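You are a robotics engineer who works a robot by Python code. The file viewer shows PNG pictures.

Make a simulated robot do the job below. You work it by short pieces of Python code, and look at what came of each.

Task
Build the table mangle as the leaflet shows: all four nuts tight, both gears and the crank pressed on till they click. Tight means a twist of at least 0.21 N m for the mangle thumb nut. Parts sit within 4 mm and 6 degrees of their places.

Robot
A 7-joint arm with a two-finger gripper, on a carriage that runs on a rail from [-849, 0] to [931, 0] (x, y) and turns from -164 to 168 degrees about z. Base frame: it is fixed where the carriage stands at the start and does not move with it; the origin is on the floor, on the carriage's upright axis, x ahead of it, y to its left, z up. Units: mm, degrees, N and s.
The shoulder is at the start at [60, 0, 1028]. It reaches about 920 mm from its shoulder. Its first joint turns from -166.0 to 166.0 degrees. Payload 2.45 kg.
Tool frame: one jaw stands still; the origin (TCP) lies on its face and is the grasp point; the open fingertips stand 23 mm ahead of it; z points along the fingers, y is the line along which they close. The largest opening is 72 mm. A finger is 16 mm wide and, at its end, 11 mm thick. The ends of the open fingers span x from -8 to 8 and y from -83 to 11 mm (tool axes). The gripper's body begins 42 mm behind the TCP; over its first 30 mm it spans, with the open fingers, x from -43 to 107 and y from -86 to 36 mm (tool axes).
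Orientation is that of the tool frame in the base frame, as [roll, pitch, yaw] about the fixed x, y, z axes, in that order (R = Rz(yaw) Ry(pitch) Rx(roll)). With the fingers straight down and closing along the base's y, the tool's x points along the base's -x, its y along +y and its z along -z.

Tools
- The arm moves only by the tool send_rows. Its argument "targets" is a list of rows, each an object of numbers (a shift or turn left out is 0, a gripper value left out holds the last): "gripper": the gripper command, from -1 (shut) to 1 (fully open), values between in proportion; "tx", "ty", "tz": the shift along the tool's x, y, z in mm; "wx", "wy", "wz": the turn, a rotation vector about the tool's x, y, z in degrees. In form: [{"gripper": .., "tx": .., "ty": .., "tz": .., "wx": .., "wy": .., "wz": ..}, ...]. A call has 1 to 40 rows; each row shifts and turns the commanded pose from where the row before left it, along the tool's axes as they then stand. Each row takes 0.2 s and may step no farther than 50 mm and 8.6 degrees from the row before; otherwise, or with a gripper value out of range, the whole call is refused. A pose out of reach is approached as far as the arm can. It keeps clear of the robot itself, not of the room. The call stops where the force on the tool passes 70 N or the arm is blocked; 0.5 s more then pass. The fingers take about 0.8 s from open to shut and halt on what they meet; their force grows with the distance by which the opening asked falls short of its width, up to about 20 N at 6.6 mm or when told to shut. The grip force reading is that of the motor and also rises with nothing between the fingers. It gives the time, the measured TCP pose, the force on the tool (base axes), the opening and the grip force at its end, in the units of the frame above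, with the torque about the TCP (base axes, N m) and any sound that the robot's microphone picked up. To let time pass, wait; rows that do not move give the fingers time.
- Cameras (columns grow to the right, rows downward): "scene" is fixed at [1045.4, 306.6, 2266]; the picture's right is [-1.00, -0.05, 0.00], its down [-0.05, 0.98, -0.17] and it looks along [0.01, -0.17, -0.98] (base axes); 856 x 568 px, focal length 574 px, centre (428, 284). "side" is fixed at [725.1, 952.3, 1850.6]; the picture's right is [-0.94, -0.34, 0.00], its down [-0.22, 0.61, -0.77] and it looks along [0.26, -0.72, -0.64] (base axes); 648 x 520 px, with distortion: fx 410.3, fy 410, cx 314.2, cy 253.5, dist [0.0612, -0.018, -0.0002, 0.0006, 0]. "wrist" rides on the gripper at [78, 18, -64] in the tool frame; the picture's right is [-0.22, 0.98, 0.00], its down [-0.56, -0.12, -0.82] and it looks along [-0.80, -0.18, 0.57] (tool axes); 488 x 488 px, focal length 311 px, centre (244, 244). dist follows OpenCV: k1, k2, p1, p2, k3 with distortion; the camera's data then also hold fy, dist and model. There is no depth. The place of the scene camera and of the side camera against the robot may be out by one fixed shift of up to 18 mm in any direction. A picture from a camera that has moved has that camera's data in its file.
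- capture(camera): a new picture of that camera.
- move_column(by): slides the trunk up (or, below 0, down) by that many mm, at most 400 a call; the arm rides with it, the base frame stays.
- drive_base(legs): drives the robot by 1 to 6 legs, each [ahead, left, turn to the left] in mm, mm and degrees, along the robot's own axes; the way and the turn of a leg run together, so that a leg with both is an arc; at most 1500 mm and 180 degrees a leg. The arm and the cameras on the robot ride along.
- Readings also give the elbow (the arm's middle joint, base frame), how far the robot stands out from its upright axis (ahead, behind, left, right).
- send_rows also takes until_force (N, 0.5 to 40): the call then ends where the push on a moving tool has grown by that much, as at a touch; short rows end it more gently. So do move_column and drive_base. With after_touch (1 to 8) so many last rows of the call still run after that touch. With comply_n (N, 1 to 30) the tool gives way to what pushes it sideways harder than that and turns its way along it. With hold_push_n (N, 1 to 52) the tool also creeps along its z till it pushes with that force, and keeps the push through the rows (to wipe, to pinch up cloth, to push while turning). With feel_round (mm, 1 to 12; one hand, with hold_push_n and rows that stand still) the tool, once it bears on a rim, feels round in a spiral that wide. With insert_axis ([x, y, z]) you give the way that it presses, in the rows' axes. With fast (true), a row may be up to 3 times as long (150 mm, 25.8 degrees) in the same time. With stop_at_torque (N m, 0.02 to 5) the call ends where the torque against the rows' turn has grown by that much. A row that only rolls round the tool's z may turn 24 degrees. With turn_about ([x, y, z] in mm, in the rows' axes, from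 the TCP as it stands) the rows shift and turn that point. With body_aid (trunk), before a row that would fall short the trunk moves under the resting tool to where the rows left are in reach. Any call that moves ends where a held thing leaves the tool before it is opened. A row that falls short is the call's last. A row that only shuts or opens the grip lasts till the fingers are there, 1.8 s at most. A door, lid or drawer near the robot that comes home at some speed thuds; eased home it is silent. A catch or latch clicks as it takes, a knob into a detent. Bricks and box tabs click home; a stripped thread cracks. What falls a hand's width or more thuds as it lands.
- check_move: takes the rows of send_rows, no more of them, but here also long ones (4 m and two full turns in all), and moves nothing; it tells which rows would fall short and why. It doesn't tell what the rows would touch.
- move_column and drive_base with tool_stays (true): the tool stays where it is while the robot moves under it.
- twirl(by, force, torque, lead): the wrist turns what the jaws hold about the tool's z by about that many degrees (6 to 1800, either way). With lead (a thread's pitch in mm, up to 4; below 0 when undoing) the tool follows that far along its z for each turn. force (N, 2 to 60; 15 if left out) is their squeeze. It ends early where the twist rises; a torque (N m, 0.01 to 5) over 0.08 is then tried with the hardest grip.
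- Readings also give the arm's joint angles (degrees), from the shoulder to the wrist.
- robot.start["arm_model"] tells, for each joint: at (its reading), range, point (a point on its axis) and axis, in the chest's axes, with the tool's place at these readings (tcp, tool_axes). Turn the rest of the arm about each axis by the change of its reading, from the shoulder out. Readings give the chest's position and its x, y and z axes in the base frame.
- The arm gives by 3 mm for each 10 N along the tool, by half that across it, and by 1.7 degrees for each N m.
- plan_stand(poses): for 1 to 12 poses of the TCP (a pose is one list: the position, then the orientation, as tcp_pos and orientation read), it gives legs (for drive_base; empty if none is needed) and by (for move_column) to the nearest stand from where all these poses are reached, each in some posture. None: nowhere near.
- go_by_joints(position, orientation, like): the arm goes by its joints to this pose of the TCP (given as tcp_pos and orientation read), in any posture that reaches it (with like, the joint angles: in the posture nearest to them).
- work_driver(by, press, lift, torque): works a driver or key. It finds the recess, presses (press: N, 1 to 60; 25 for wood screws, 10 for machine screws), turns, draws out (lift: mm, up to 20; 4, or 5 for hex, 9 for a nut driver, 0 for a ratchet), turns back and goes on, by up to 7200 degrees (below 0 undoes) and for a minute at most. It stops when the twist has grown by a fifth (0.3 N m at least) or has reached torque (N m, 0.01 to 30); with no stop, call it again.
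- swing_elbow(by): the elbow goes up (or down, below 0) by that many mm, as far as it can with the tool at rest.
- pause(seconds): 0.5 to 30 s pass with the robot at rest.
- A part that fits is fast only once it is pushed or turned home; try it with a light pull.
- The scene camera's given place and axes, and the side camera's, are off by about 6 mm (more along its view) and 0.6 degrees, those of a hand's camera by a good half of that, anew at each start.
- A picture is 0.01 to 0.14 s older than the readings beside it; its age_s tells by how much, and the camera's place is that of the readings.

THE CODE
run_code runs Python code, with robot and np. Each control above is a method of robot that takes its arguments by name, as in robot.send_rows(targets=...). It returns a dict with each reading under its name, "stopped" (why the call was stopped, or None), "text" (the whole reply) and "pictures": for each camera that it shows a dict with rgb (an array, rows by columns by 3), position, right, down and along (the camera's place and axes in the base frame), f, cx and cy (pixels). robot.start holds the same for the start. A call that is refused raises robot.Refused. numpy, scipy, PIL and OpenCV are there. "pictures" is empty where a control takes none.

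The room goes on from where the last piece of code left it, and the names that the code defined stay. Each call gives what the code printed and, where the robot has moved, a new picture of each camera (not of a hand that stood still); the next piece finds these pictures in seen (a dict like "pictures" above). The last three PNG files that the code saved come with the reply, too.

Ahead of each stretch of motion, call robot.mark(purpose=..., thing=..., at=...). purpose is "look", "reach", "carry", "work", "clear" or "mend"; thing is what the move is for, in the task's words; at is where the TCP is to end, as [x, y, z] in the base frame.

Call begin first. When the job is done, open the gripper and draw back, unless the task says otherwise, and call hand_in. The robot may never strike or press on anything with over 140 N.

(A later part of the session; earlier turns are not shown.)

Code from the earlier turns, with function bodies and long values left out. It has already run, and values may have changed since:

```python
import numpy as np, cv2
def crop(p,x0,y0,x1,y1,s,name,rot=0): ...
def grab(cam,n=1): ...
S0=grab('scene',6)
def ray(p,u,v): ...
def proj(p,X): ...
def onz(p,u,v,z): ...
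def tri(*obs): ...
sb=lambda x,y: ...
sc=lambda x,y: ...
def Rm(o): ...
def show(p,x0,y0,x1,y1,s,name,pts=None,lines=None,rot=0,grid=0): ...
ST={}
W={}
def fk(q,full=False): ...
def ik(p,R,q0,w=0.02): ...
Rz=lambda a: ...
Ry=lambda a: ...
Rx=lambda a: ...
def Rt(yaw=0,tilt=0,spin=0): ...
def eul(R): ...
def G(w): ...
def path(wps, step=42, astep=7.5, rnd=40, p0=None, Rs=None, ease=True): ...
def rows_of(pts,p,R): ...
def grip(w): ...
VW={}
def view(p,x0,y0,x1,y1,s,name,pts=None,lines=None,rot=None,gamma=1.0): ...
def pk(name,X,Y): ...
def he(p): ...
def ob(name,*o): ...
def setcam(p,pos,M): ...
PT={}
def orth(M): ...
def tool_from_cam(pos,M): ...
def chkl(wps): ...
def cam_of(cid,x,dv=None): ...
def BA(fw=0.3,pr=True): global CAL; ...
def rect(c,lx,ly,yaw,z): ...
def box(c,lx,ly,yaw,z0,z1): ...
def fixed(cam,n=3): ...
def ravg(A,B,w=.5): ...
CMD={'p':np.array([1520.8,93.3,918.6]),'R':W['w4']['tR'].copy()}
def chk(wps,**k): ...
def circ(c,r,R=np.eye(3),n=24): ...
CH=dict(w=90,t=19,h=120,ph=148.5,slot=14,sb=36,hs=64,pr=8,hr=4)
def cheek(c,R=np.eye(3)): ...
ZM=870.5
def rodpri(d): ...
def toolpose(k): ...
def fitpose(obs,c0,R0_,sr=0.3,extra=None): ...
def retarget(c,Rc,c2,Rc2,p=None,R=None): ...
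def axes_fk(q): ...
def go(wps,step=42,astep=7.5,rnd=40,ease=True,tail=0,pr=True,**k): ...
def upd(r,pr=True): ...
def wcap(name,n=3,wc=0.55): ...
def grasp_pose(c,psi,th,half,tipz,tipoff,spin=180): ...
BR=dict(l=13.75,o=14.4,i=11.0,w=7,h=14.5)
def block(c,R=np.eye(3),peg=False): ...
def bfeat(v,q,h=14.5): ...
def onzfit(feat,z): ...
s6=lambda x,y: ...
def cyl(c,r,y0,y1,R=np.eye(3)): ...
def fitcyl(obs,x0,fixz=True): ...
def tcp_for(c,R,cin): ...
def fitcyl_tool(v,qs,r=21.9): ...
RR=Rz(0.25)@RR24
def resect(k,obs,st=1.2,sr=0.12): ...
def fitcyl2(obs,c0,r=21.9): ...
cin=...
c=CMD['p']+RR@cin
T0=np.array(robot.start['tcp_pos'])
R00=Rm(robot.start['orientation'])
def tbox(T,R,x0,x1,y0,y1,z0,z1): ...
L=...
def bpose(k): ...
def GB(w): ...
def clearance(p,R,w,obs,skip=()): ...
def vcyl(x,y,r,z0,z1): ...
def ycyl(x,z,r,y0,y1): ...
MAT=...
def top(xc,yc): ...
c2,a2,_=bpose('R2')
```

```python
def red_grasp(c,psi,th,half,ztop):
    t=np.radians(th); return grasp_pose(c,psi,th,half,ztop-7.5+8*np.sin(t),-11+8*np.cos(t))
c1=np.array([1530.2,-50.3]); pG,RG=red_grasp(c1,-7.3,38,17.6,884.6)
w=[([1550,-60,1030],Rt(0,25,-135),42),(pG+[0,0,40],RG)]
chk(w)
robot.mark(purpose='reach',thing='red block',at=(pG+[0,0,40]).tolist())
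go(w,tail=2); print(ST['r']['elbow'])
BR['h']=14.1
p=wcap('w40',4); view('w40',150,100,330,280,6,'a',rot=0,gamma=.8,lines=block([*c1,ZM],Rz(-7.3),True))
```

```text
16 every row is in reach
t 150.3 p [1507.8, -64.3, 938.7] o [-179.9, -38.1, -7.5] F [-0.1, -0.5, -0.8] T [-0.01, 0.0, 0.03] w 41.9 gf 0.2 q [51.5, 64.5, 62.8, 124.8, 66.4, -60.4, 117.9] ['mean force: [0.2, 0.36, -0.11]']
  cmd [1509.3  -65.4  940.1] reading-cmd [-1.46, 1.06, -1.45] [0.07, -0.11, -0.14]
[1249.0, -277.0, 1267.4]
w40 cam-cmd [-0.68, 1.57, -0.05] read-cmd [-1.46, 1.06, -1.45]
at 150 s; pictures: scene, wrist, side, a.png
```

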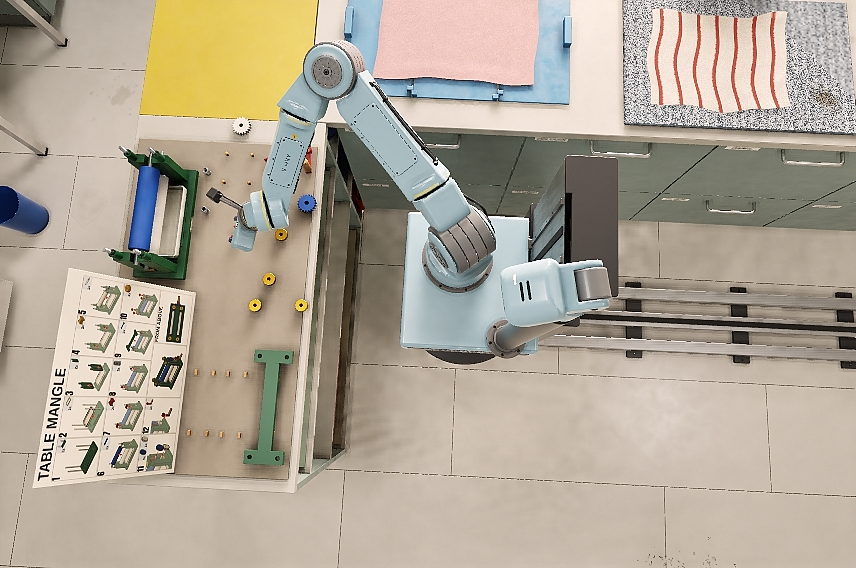

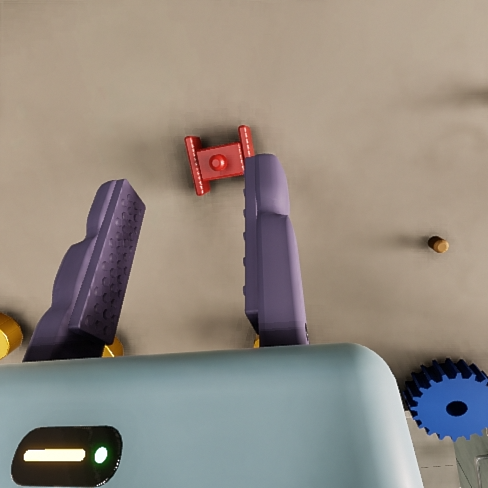

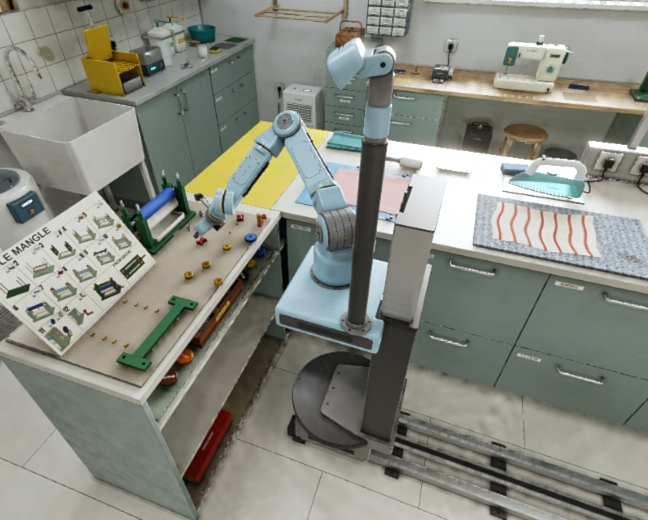

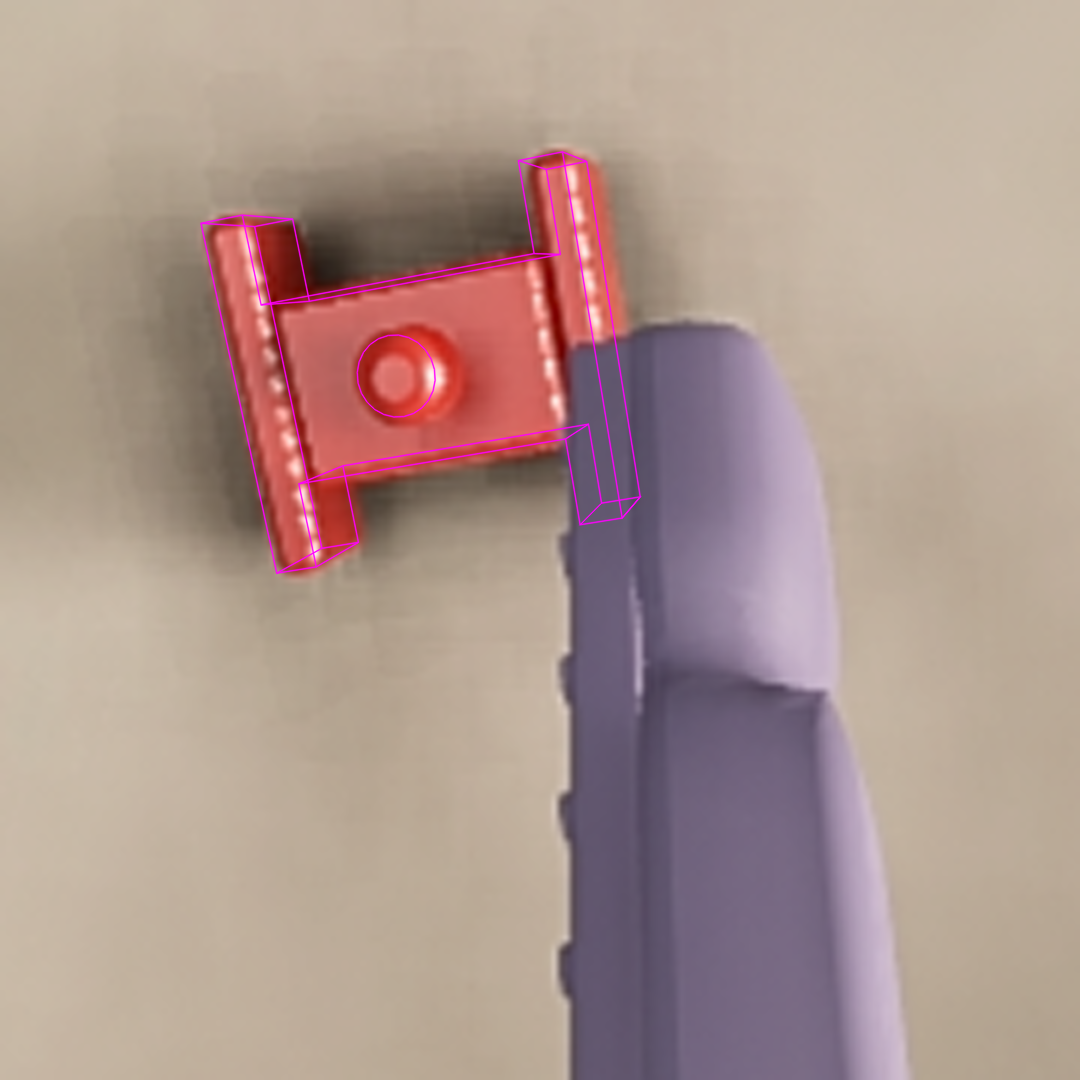

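```python
VW['w40a']=VW['a']
pG=pG+RG[:,1]*0.3
robot.mark(purpose='reach',thing='red block',at=pG.tolist())
go([(pG+[0,0,13],RG,40)],step=25)
r=go([(pG,RG,40)],step=5,until_force=3,ease=False)
assert not r['stopped']
go([(pG-RG[:,1]*2.8,RG,34)])
r=grip(0); assert r['width']>26
p=wcap('w41',3)
pP,RP=red_grasp([1710.6,51.0],0,38,14.4,1007.5+8+14.1); print(pP)
w=[(CMD['p']+[0,0,40],RG),([1610,25,1095],RP),(pP+[-6,0,70],RP),(pP,RP)]
chk(w,rnd=20)
robot.mark(purpose='carry',thing='red block',at=pP.tolist())
go(w,rnd=20,step=36,tail=2)
p=wcap('w42',4)
view('w42',100,0,400,300,4,'a',rot=0,gamma=.8,lines=cheek([1710.6,51.0,886.5])); view('w41',100,0,400,300,4,'b',rot=0,gamma=.8)
```

```text
t 151.5 p [1508.7, -65.0, 911.7] o [-179.9, -38.1, -7.5] F [0.1, -0.6, -0.1] T [-0.03, 0.02, 0.0] w 39.6 gf 0.0 q [50.9, 68.5, 61.3, 124.2, 63.1, -62.4, 119.4] []
  cmd [1509.2  -65.7  913.1] reading-cmd [-0.52, 0.66, -1.45] [0.07, -0.11, -0.14]
t 152.6 p [1508.0, -65.3, 899.5] o [-179.9, -38.1, -7.4] F [-0.3, 0.3, -0.1] T [-0.01, -0.02, 0.02] w 39.6 gf 0.1 q [50.6, 70.1, 60.2, 123.9, 61.3, -63.1, 120.3] []
  cmd [1509.2  -65.7  900.1] reading-cmd [-1.22, 0.36, -0.65] [0.07, -0.11, -0.04]
t 153.8 p [1507.9, -62.0, 899.5] o [-179.9, -38.1, -7.5] F [-0.2, 0.4, -0.4] T [0.0, 0.0, 0.04] w 34.0 gf 0.1 q [50.2, 70.0, 60.2, 123.9, 61.5, -63.3, 120.7] []
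  cmd [1509.6  -62.9  900.1] reading-cmd [-1.68, 0.88, -0.65] [0.07, -0.11, -0.14]
t 154.4 p [1507.8, -62.0, 899.4] o [-179.9, -38.1, -7.5] F [0.6, -0.4, 0.3] T [-0.01, -0.03, 0.0] w 28.3 gf 19.7 q [50.2, 70.0, 60.2, 123.9, 61.5, -63.3, 120.7] ['mean force: [-0.08, -0.04, -0.03]']
w41 cam-cmd [0.07, 1.8, 0.56] read-cmd [-1.78, 0.88, -0.75]
[1691.7   36.6 1045.1]
12 every row is in reach
t 157.7 p [1690.5, 36.7, 1043.3] o [-179.9, -37.9, -0.3] F [0.2, 0.6, -0.8] T [0.05, 0.01, 0.01] w 28.3 gf 20.0 q [29.5, 64.2, 66.3, 83.7, 100.1, -56.0, 76.8] ['mean force: [0.24, 0.43, 0.26]']
  cmd [1691.7   36.6 1045.1] reading-cmd [-1.24, 0.1, -1.85] [0.08, 0.1, -0.24]
w42 cam-cmd [-0.28, 0.13, -0.26] read-cmd [-1.24, 0.1, -1.85]
at 158 s; pictures: scene, wrist, side, a.png, b.png
```

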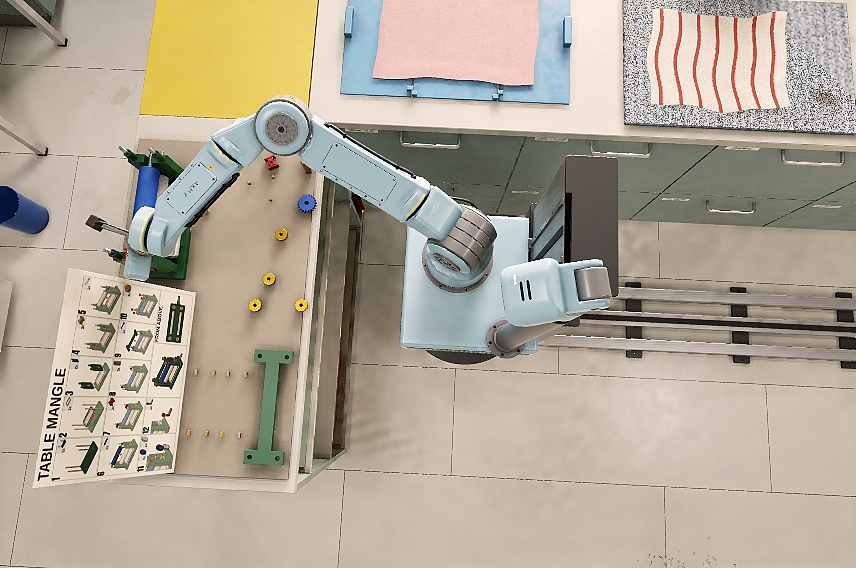

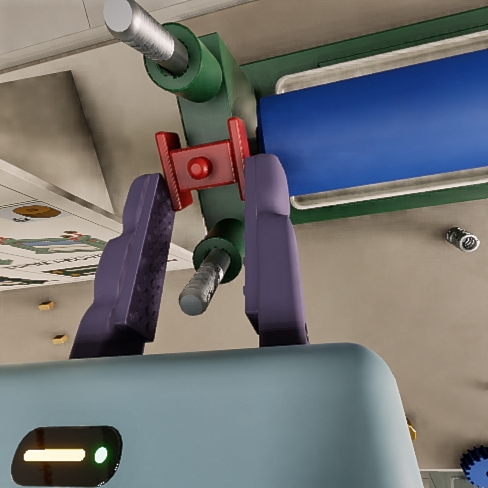

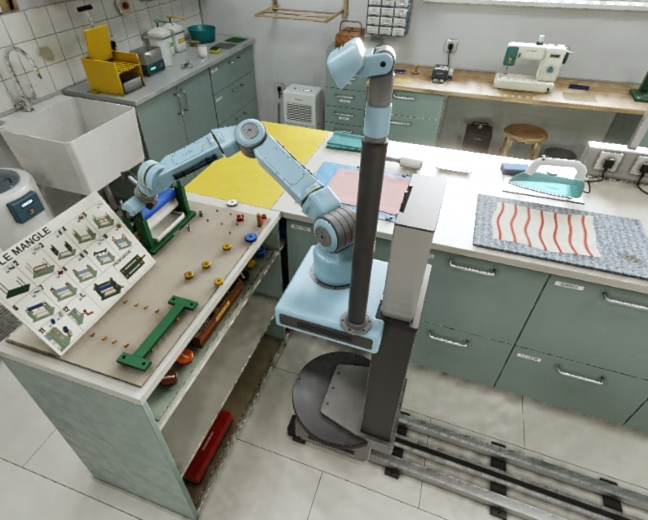

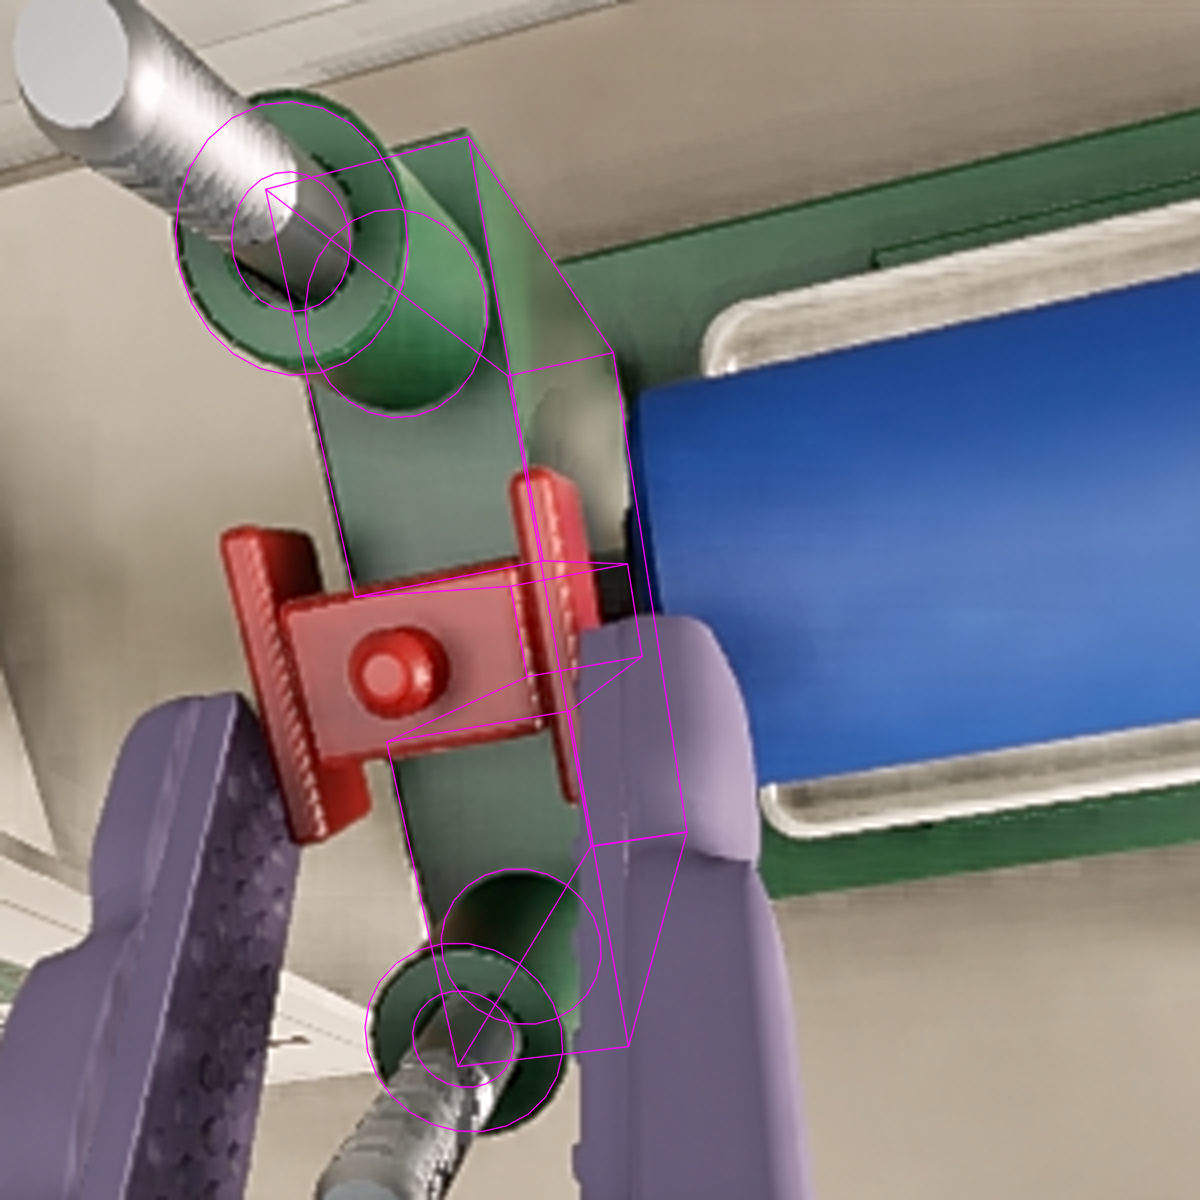

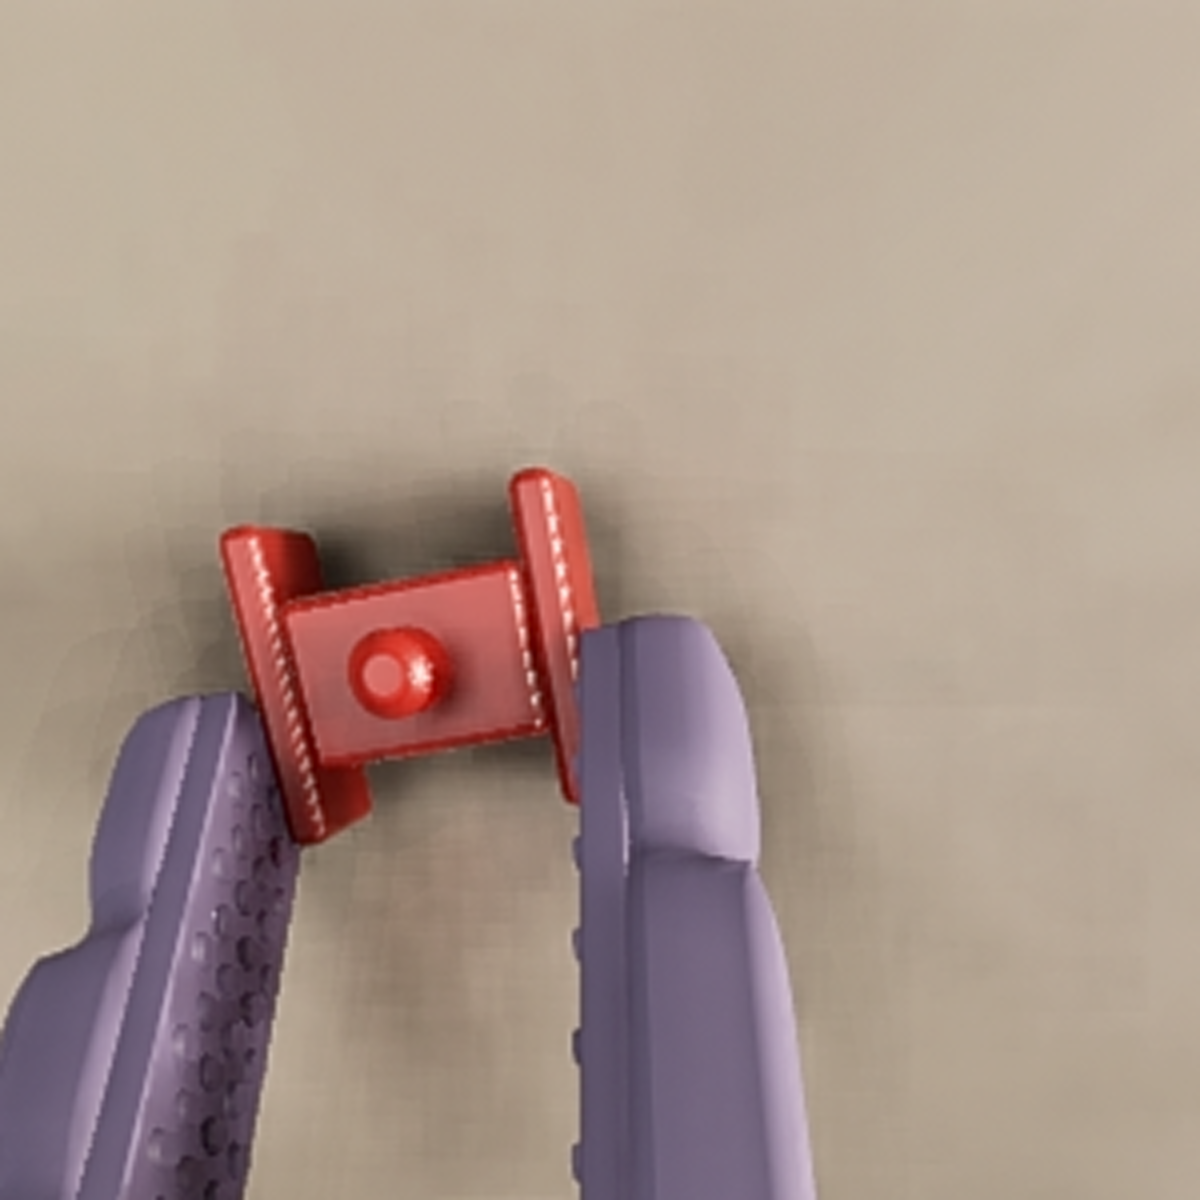

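```python
q=[(220,533),(292,843),(548,466),(282,603),(323,767),(520,561),(546,729)]
print(VW['a'][1:], VW['a'][0]['id'])
c0=np.array([1710.6,51.0,1015.5])
cb,Rb=fitpose(bfeat('a',q),c0,np.eye(3),sr=1.0)
print(np.round(cb,2),np.round(eul(Rb),2))
view('w42',100,0,400,300,4,'a2',lines=block(cb,Rb,True)+cheek([1710.6,51.0]) if False else None,rot=0)
```

```text
(100, 0, 400, 300, 4, 0) w42
res px [0.1, -0.1, 0.5, 0.1, 0.2, 0.3, -0.7, 0.6, -1.9, -0.6, -0.1, -0.0, 0.6, -0.3]
[1710.8   49.9 1015.8] [-0.5  0.3 -0.4]
at 158 s; pictures: a2.png
```

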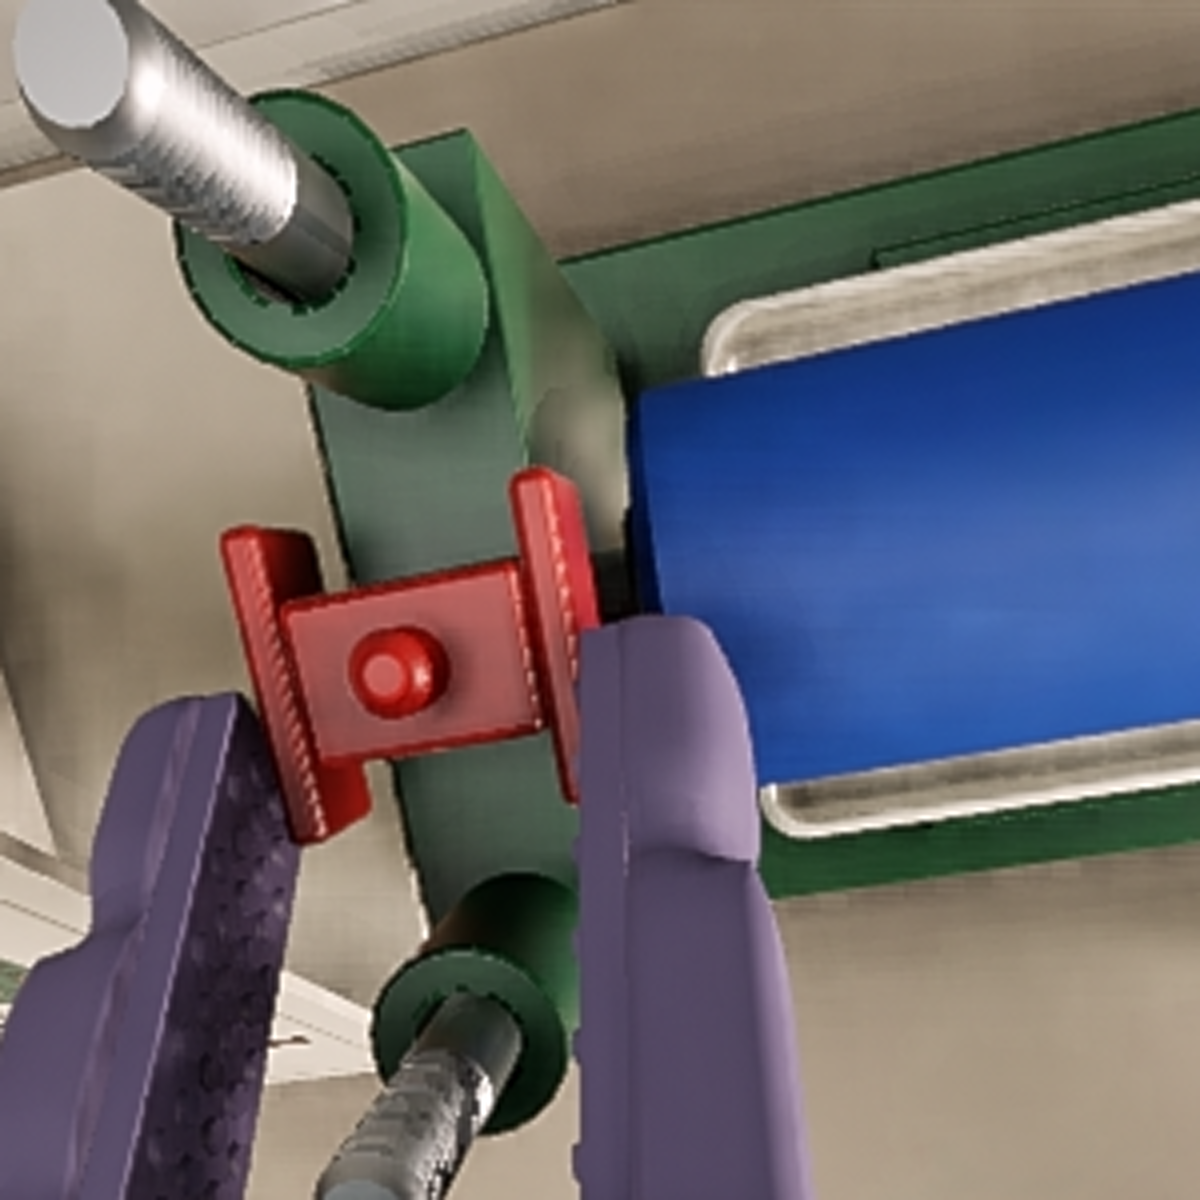

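```python
print(CH,BR)
view('w42',100,0,400,300,4,'a2',lines=block(cb,Rb,True)+cheek([1710.6,51.0,886.5]),rot=0)
```

```text
{'w': 90, 't': 20, 'h': 121, 'ph': 149.5, 'slot': 15, 'sb': 35.5, 'hs': 64, 'pr': 9, 'hr': 4.6} {'l': 13.75, 'o': 14.4, 'i': 11.0, 'w': 7, 'h': 14.1}
at 158 s; pictures: a2.png
```

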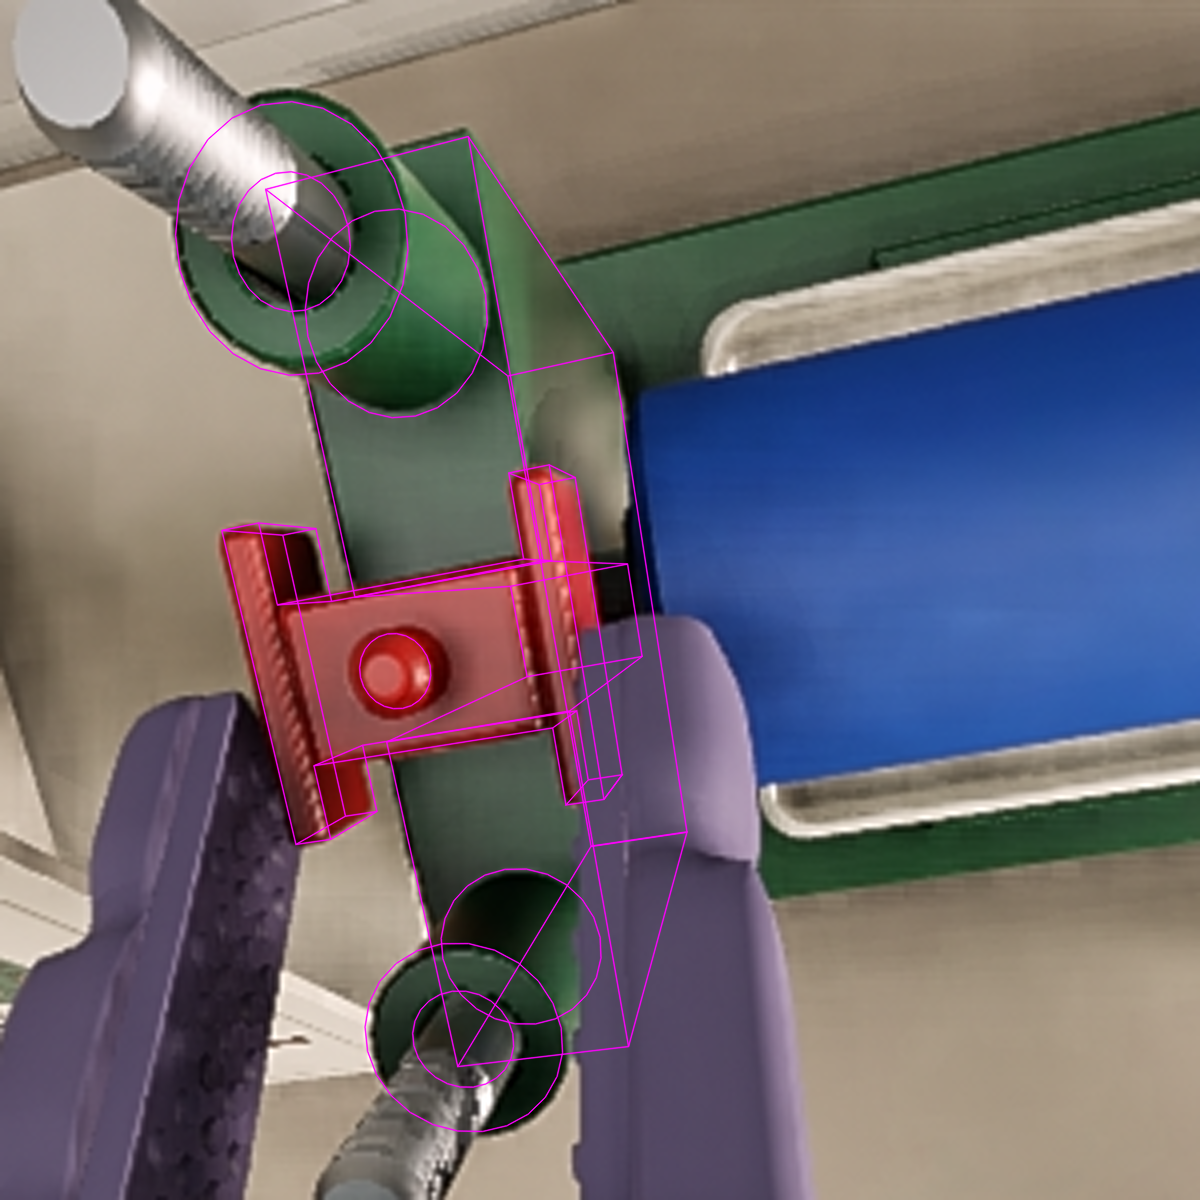

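```python
p1=CMD['p']+[0.1,1.0,-3]; R1=Rz(0.3)@CMD['R']
p2=p1+[0,0,-9.5]
robot.mark(purpose='carry',thing='red block',at=[float(v) for v in p2])
r=go([(p1,R1),(p2,R1)],step=4,rnd=0,until_force=3)
print(r['stopped'])
wcap('w43')
view('w43',100,0,400,300,4,'a',lines=block([1710.9,50.9,1003.3],np.eye(3),True)+cheek([1710.9,51.0,886.5]),rot=0)
```

```text
t 159.1 p [1691.7, 36.5, 1033.1] o [-180.0, -37.8, 0.2] F [0.0, -0.8, 0.7] T [-0.02, 0.0, 0.0] w 28.3 gf 20.2 q [29.4, 65.0, 65.5, 84.1, 98.4, -54.9, 77.2] []
  cmd [1691.8   37.6 1032.6] reading-cmd [-0.14, -1.1, 0.45] [-0.0, 0.2, -0.1]
None
w43 cam-cmd [0.38, 1.06, -0.54] read-cmd [-0.14, -1.1, 0.45]
at 159 s; pictures: scene, wrist, side, a.png
```

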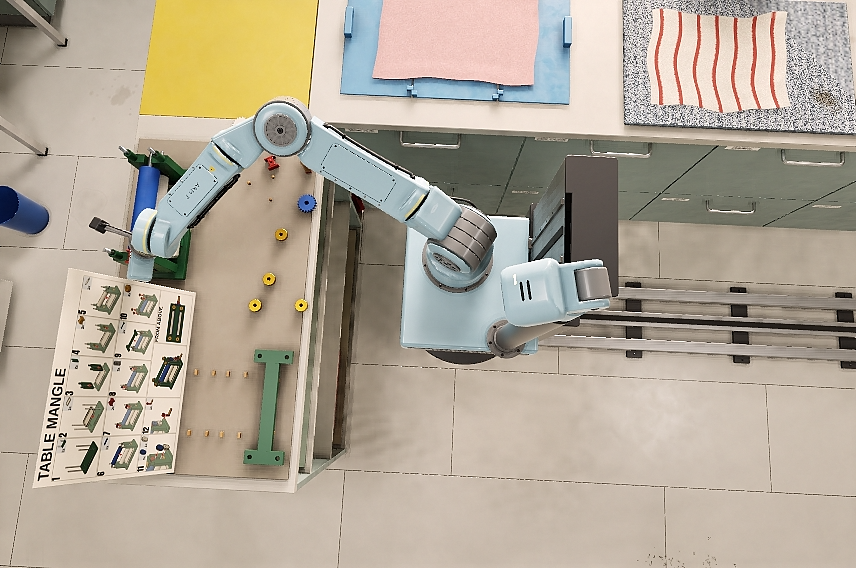

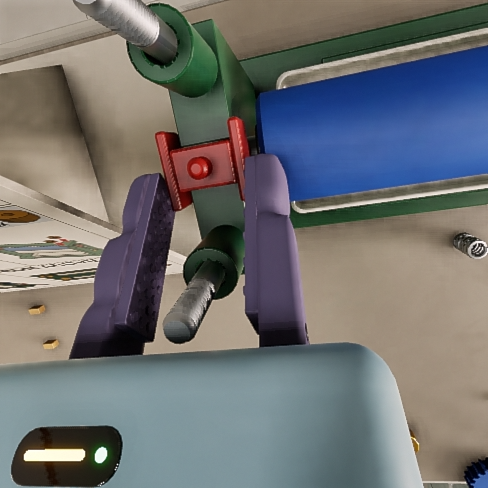

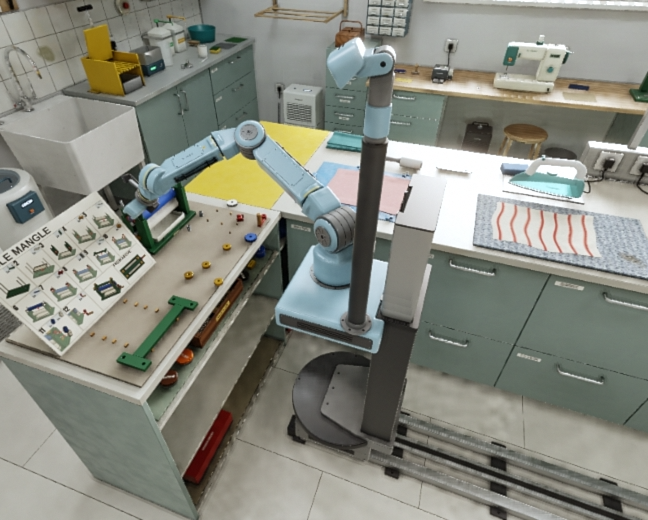

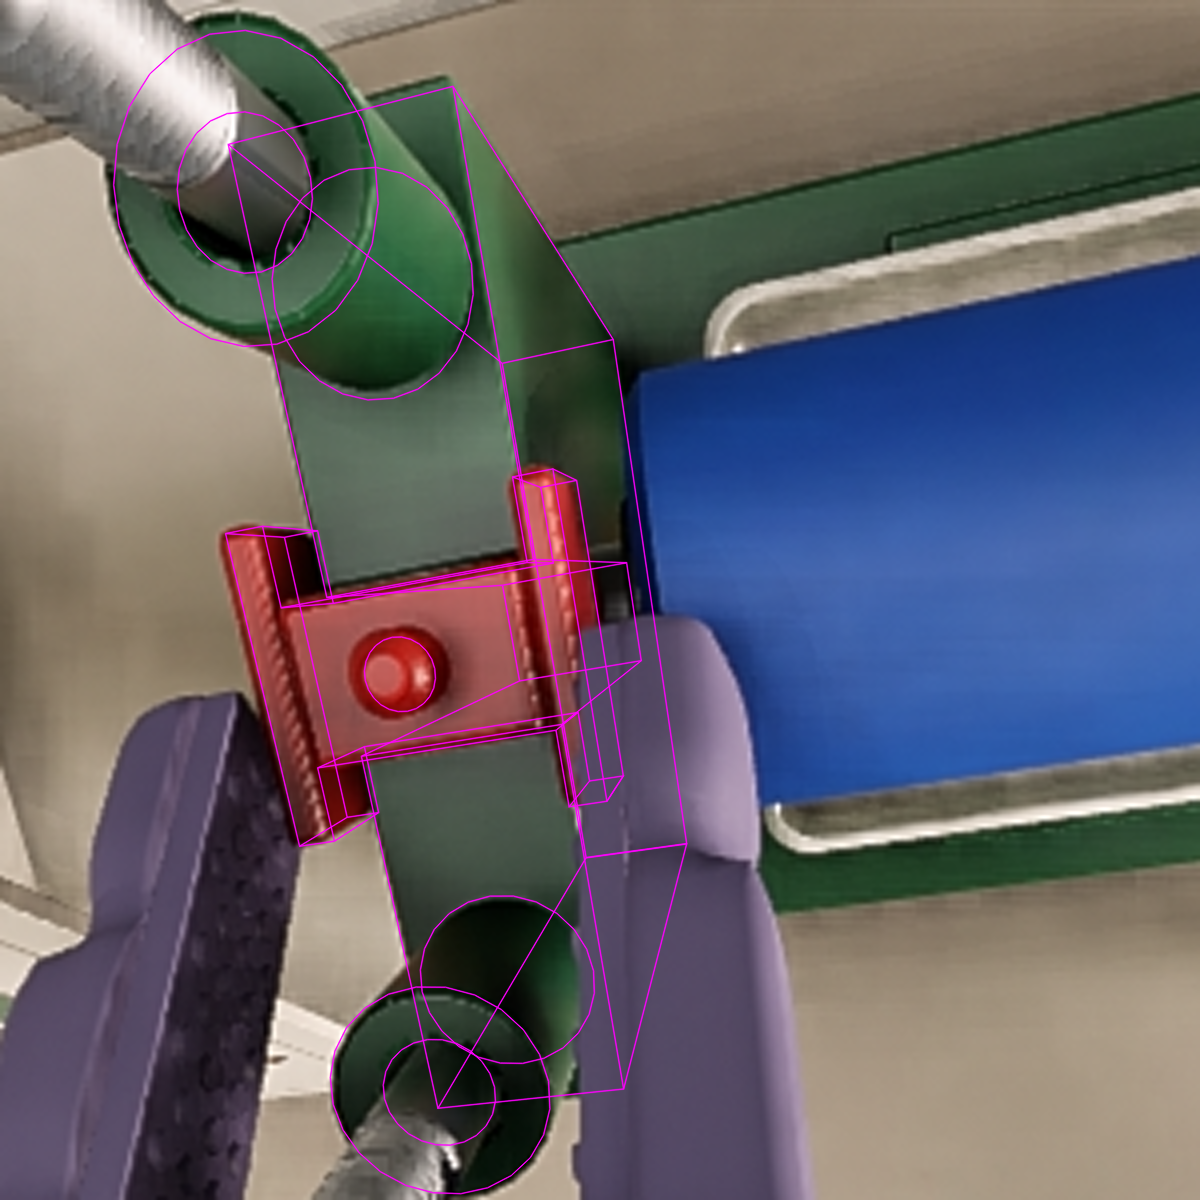

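```python
p2=CMD['p']+[0,0,-2.5]
r=go([(p2,CMD['R'])],step=3,rnd=0,until_force=2.5)
print(r['stopped'])
robot.mark(purpose='clear',thing='red block',at=[float(v) for v in CMD['p']+[0,-3,1.5]])
grip(38)
r=go([(CMD['p']+[0,-3,2],CMD['R'],42)],step=5,rnd=0)
wcap('w44')
view('w44',100,0,400,300,4,'a',lines=block([1710.9,50.9,997],np.eye(3),True),rot=0)
```

```text
t 160.2 p [1691.1, 37.1, 1030.7] o [-179.9, -37.9, 0.2] F [-0.2, 0.7, 0.2] T [-0.01, -0.03, -0.01] w 28.3 gf 19.9 q [29.3, 65.0, 65.4, 84.1, 98.4, -54.8, 77.2] ["stopped in row 2: the force on the tool changed by as much as was asked; the commanded pose now lies on the row's line, as far along as the tool got"]
  cmd [1691.8   37.6 1030.7] reading-cmd [-0.74, -0.5, 0.0] [0.08, 0.1, -0.04]
stopped in row 2: the force on the tool changed by as much as was asked; the commanded pose now lies on the row's line, as far along as the tool got
t 160.8 p [1690.7, 36.6, 1032.3] o [180.0, -37.9, 0.1] F [-0.3, -1.9, 1.0] T [-0.03, 0.02, 0.02] w 37.6 gf 0.1 q [29.3, 64.9, 65.3, 84.1, 98.5, -54.8, 77.3] ['mean force: [0.11, -0.77, 0.0]']
t 161.5 p [1690.9, 34.8, 1034.1] o [180.0, -37.9, 0.2] F [0.0, 0.1, -0.5] T [0.0, 0.01, -0.05] w 41.6 gf 0.0 q [29.5, 64.8, 65.4, 84.0, 98.7, -54.8, 76.9] []
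  cmd [1691.8   34.6 1032.7] reading-cmd [-0.94, 0.2, 1.4] [-0.0, 0.1, -0.1]
w44 cam-cmd [1.21, 1.09, 1.54] read-cmd [-0.94, 0.2, 1.4]
at 161 s; pictures: scene, wrist, side, a.png
```

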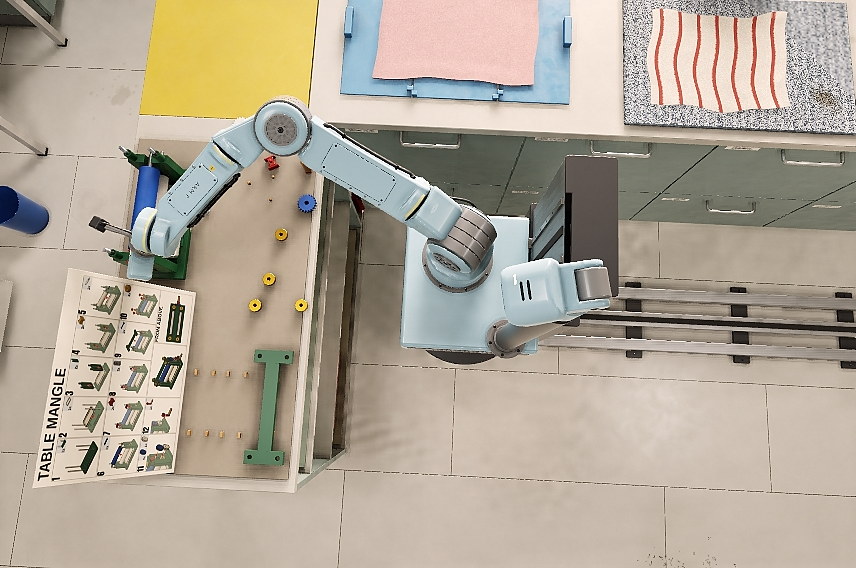

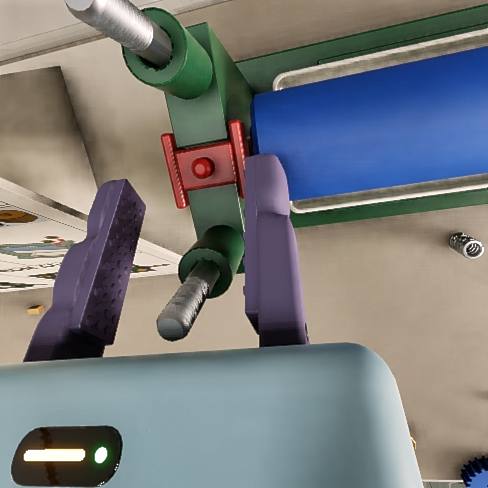

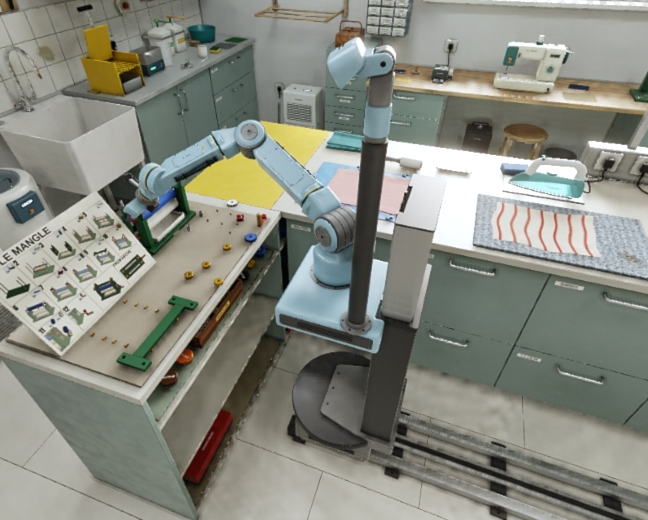

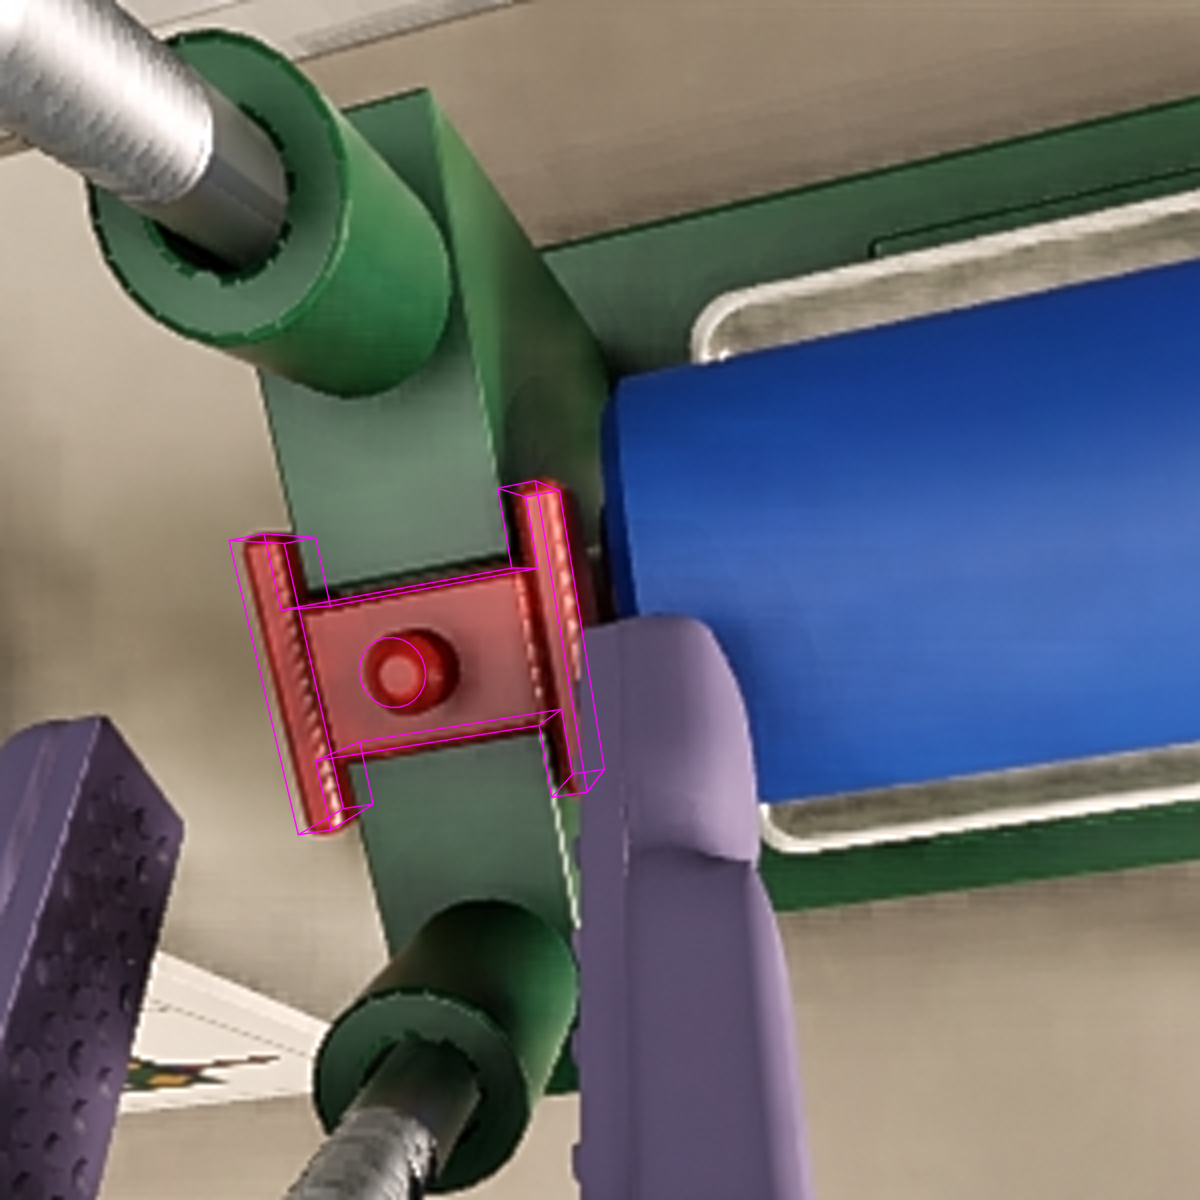

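```python
q=[(245,541),(312,832),(548,482),(303,614),(340,757),(517,573),(541,720)]
cb,Rb=fitpose(bfeat('a',q),np.array([1710.9,50.9,997]),np.eye(3),sr=1.0); print(np.round(cb,1),np.round(eul(Rb),1))
c2=np.array([1465.8,-236.2])
obs={'handle':vcyl(1372.6,-223.3,8,875,928),'pin1':vcyl(1460,-200.5,3,870,877),'pin2':vcyl(1519,-255,3,870,885)}
for th in (32,34,36):
    p,R=red_grasp(c2,26.7,th,17.6,884.6); print(th,p,clearance(p,R,40,obs))
    p,R=red_grasp([1711.7,-180.3],0,th,14.3,1016.5); print(p,clearance(p,R,28.3,top(1711.2,-180.3)))
```

```text
res px [0.2, 1.0, 0.2, -0.6, -0.4, 0.6, -0.9, -0.7, -1.8, 0.0, 0.7, -0.9, 1.5, 0.4]
[1710.7   50.2  994.4] [-0.2  0.2  0.4]
32 [1459.1 -259.3  900.8] {'handle': ('body', 10.6), 'pin1': ('mov', 10.1), 'pin2': ('fix', 34.7)}
[1695.3 -194.6 1032.7] {'rodn': ('body', 0.2), 'rodf': ('mov', 33.6), 'postn': ('mov', 5.7), 'postf': ('mov', 23.2)}
34 [1458.3 -259.7  900.6] {'handle': ('body', 8.0), 'pin1': ('mov', 10.6), 'pin2': ('fix', 35.0)}
[1694.5 -194.6 1032.5] {'rodn': ('body', 0.6), 'rodf': ('mov', 33.7), 'postn': ('mov', 5.4), 'postf': ('mov', 23.4)}
36 [1457.6 -260.   900.4] {'handle': ('body', 5.4), 'pin1': ('mov', 11.2), 'pin2': ('fix', 35.3)}
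[1693.7 -194.6 1032.3] {'rodn': ('body', 1.1), 'rodf': ('mov', 33.7), 'postn': ('mov', 5.1), 'postf': ('mov', 23.7)}
at 161 s; pictures: none, as the robot has not moved
```

```python
pg,Rg=red_grasp(c2,26.7,33,17.6,884.6)
pre=pg+Rz(26.7)@np.array([-6,0,26.])
a=CMD['p']-48*CMD['R'][:,2]
wps=[(a,CMD['R']),(np.array([1610,0,1085.]),Rt(3,37,180)),(pre+[25,25,65],Rt(24,33,180),40),(pre,Rg,40)]
chk(wps)
robot.mark(purpose='reach',thing='red block',at=[float(v) for v in pg])
r=go(wps)
wcap('w45')
view('w45',100,0,400,300,4,'a',lines=block([c2[0],c2[1],ZM],Rz(26.7),True),rot=0)
```

```text
14 every row is in reach
t 164.8 p [1452.5, -261.2, 928.1] o [-179.9, -33.2, 26.6] F [-0.3, 0.4, -0.5] T [-0.02, -0.02, 0.02] w 39.4 gf 0.0 q [84.4, 80.5, 76.3, 110.2, 109.4, -47.6, 8.1] []
  cmd [1453.3 -262.2  926.7] reading-cmd [-0.82, 0.98, 1.35] [0.16, -0.14, -0.05]
w45 cam-cmd [-0.78, 0.74, 3.47] read-cmd [-0.82, 0.98, 1.35]
at 165 s; pictures: scene, wrist, side, a.png
```

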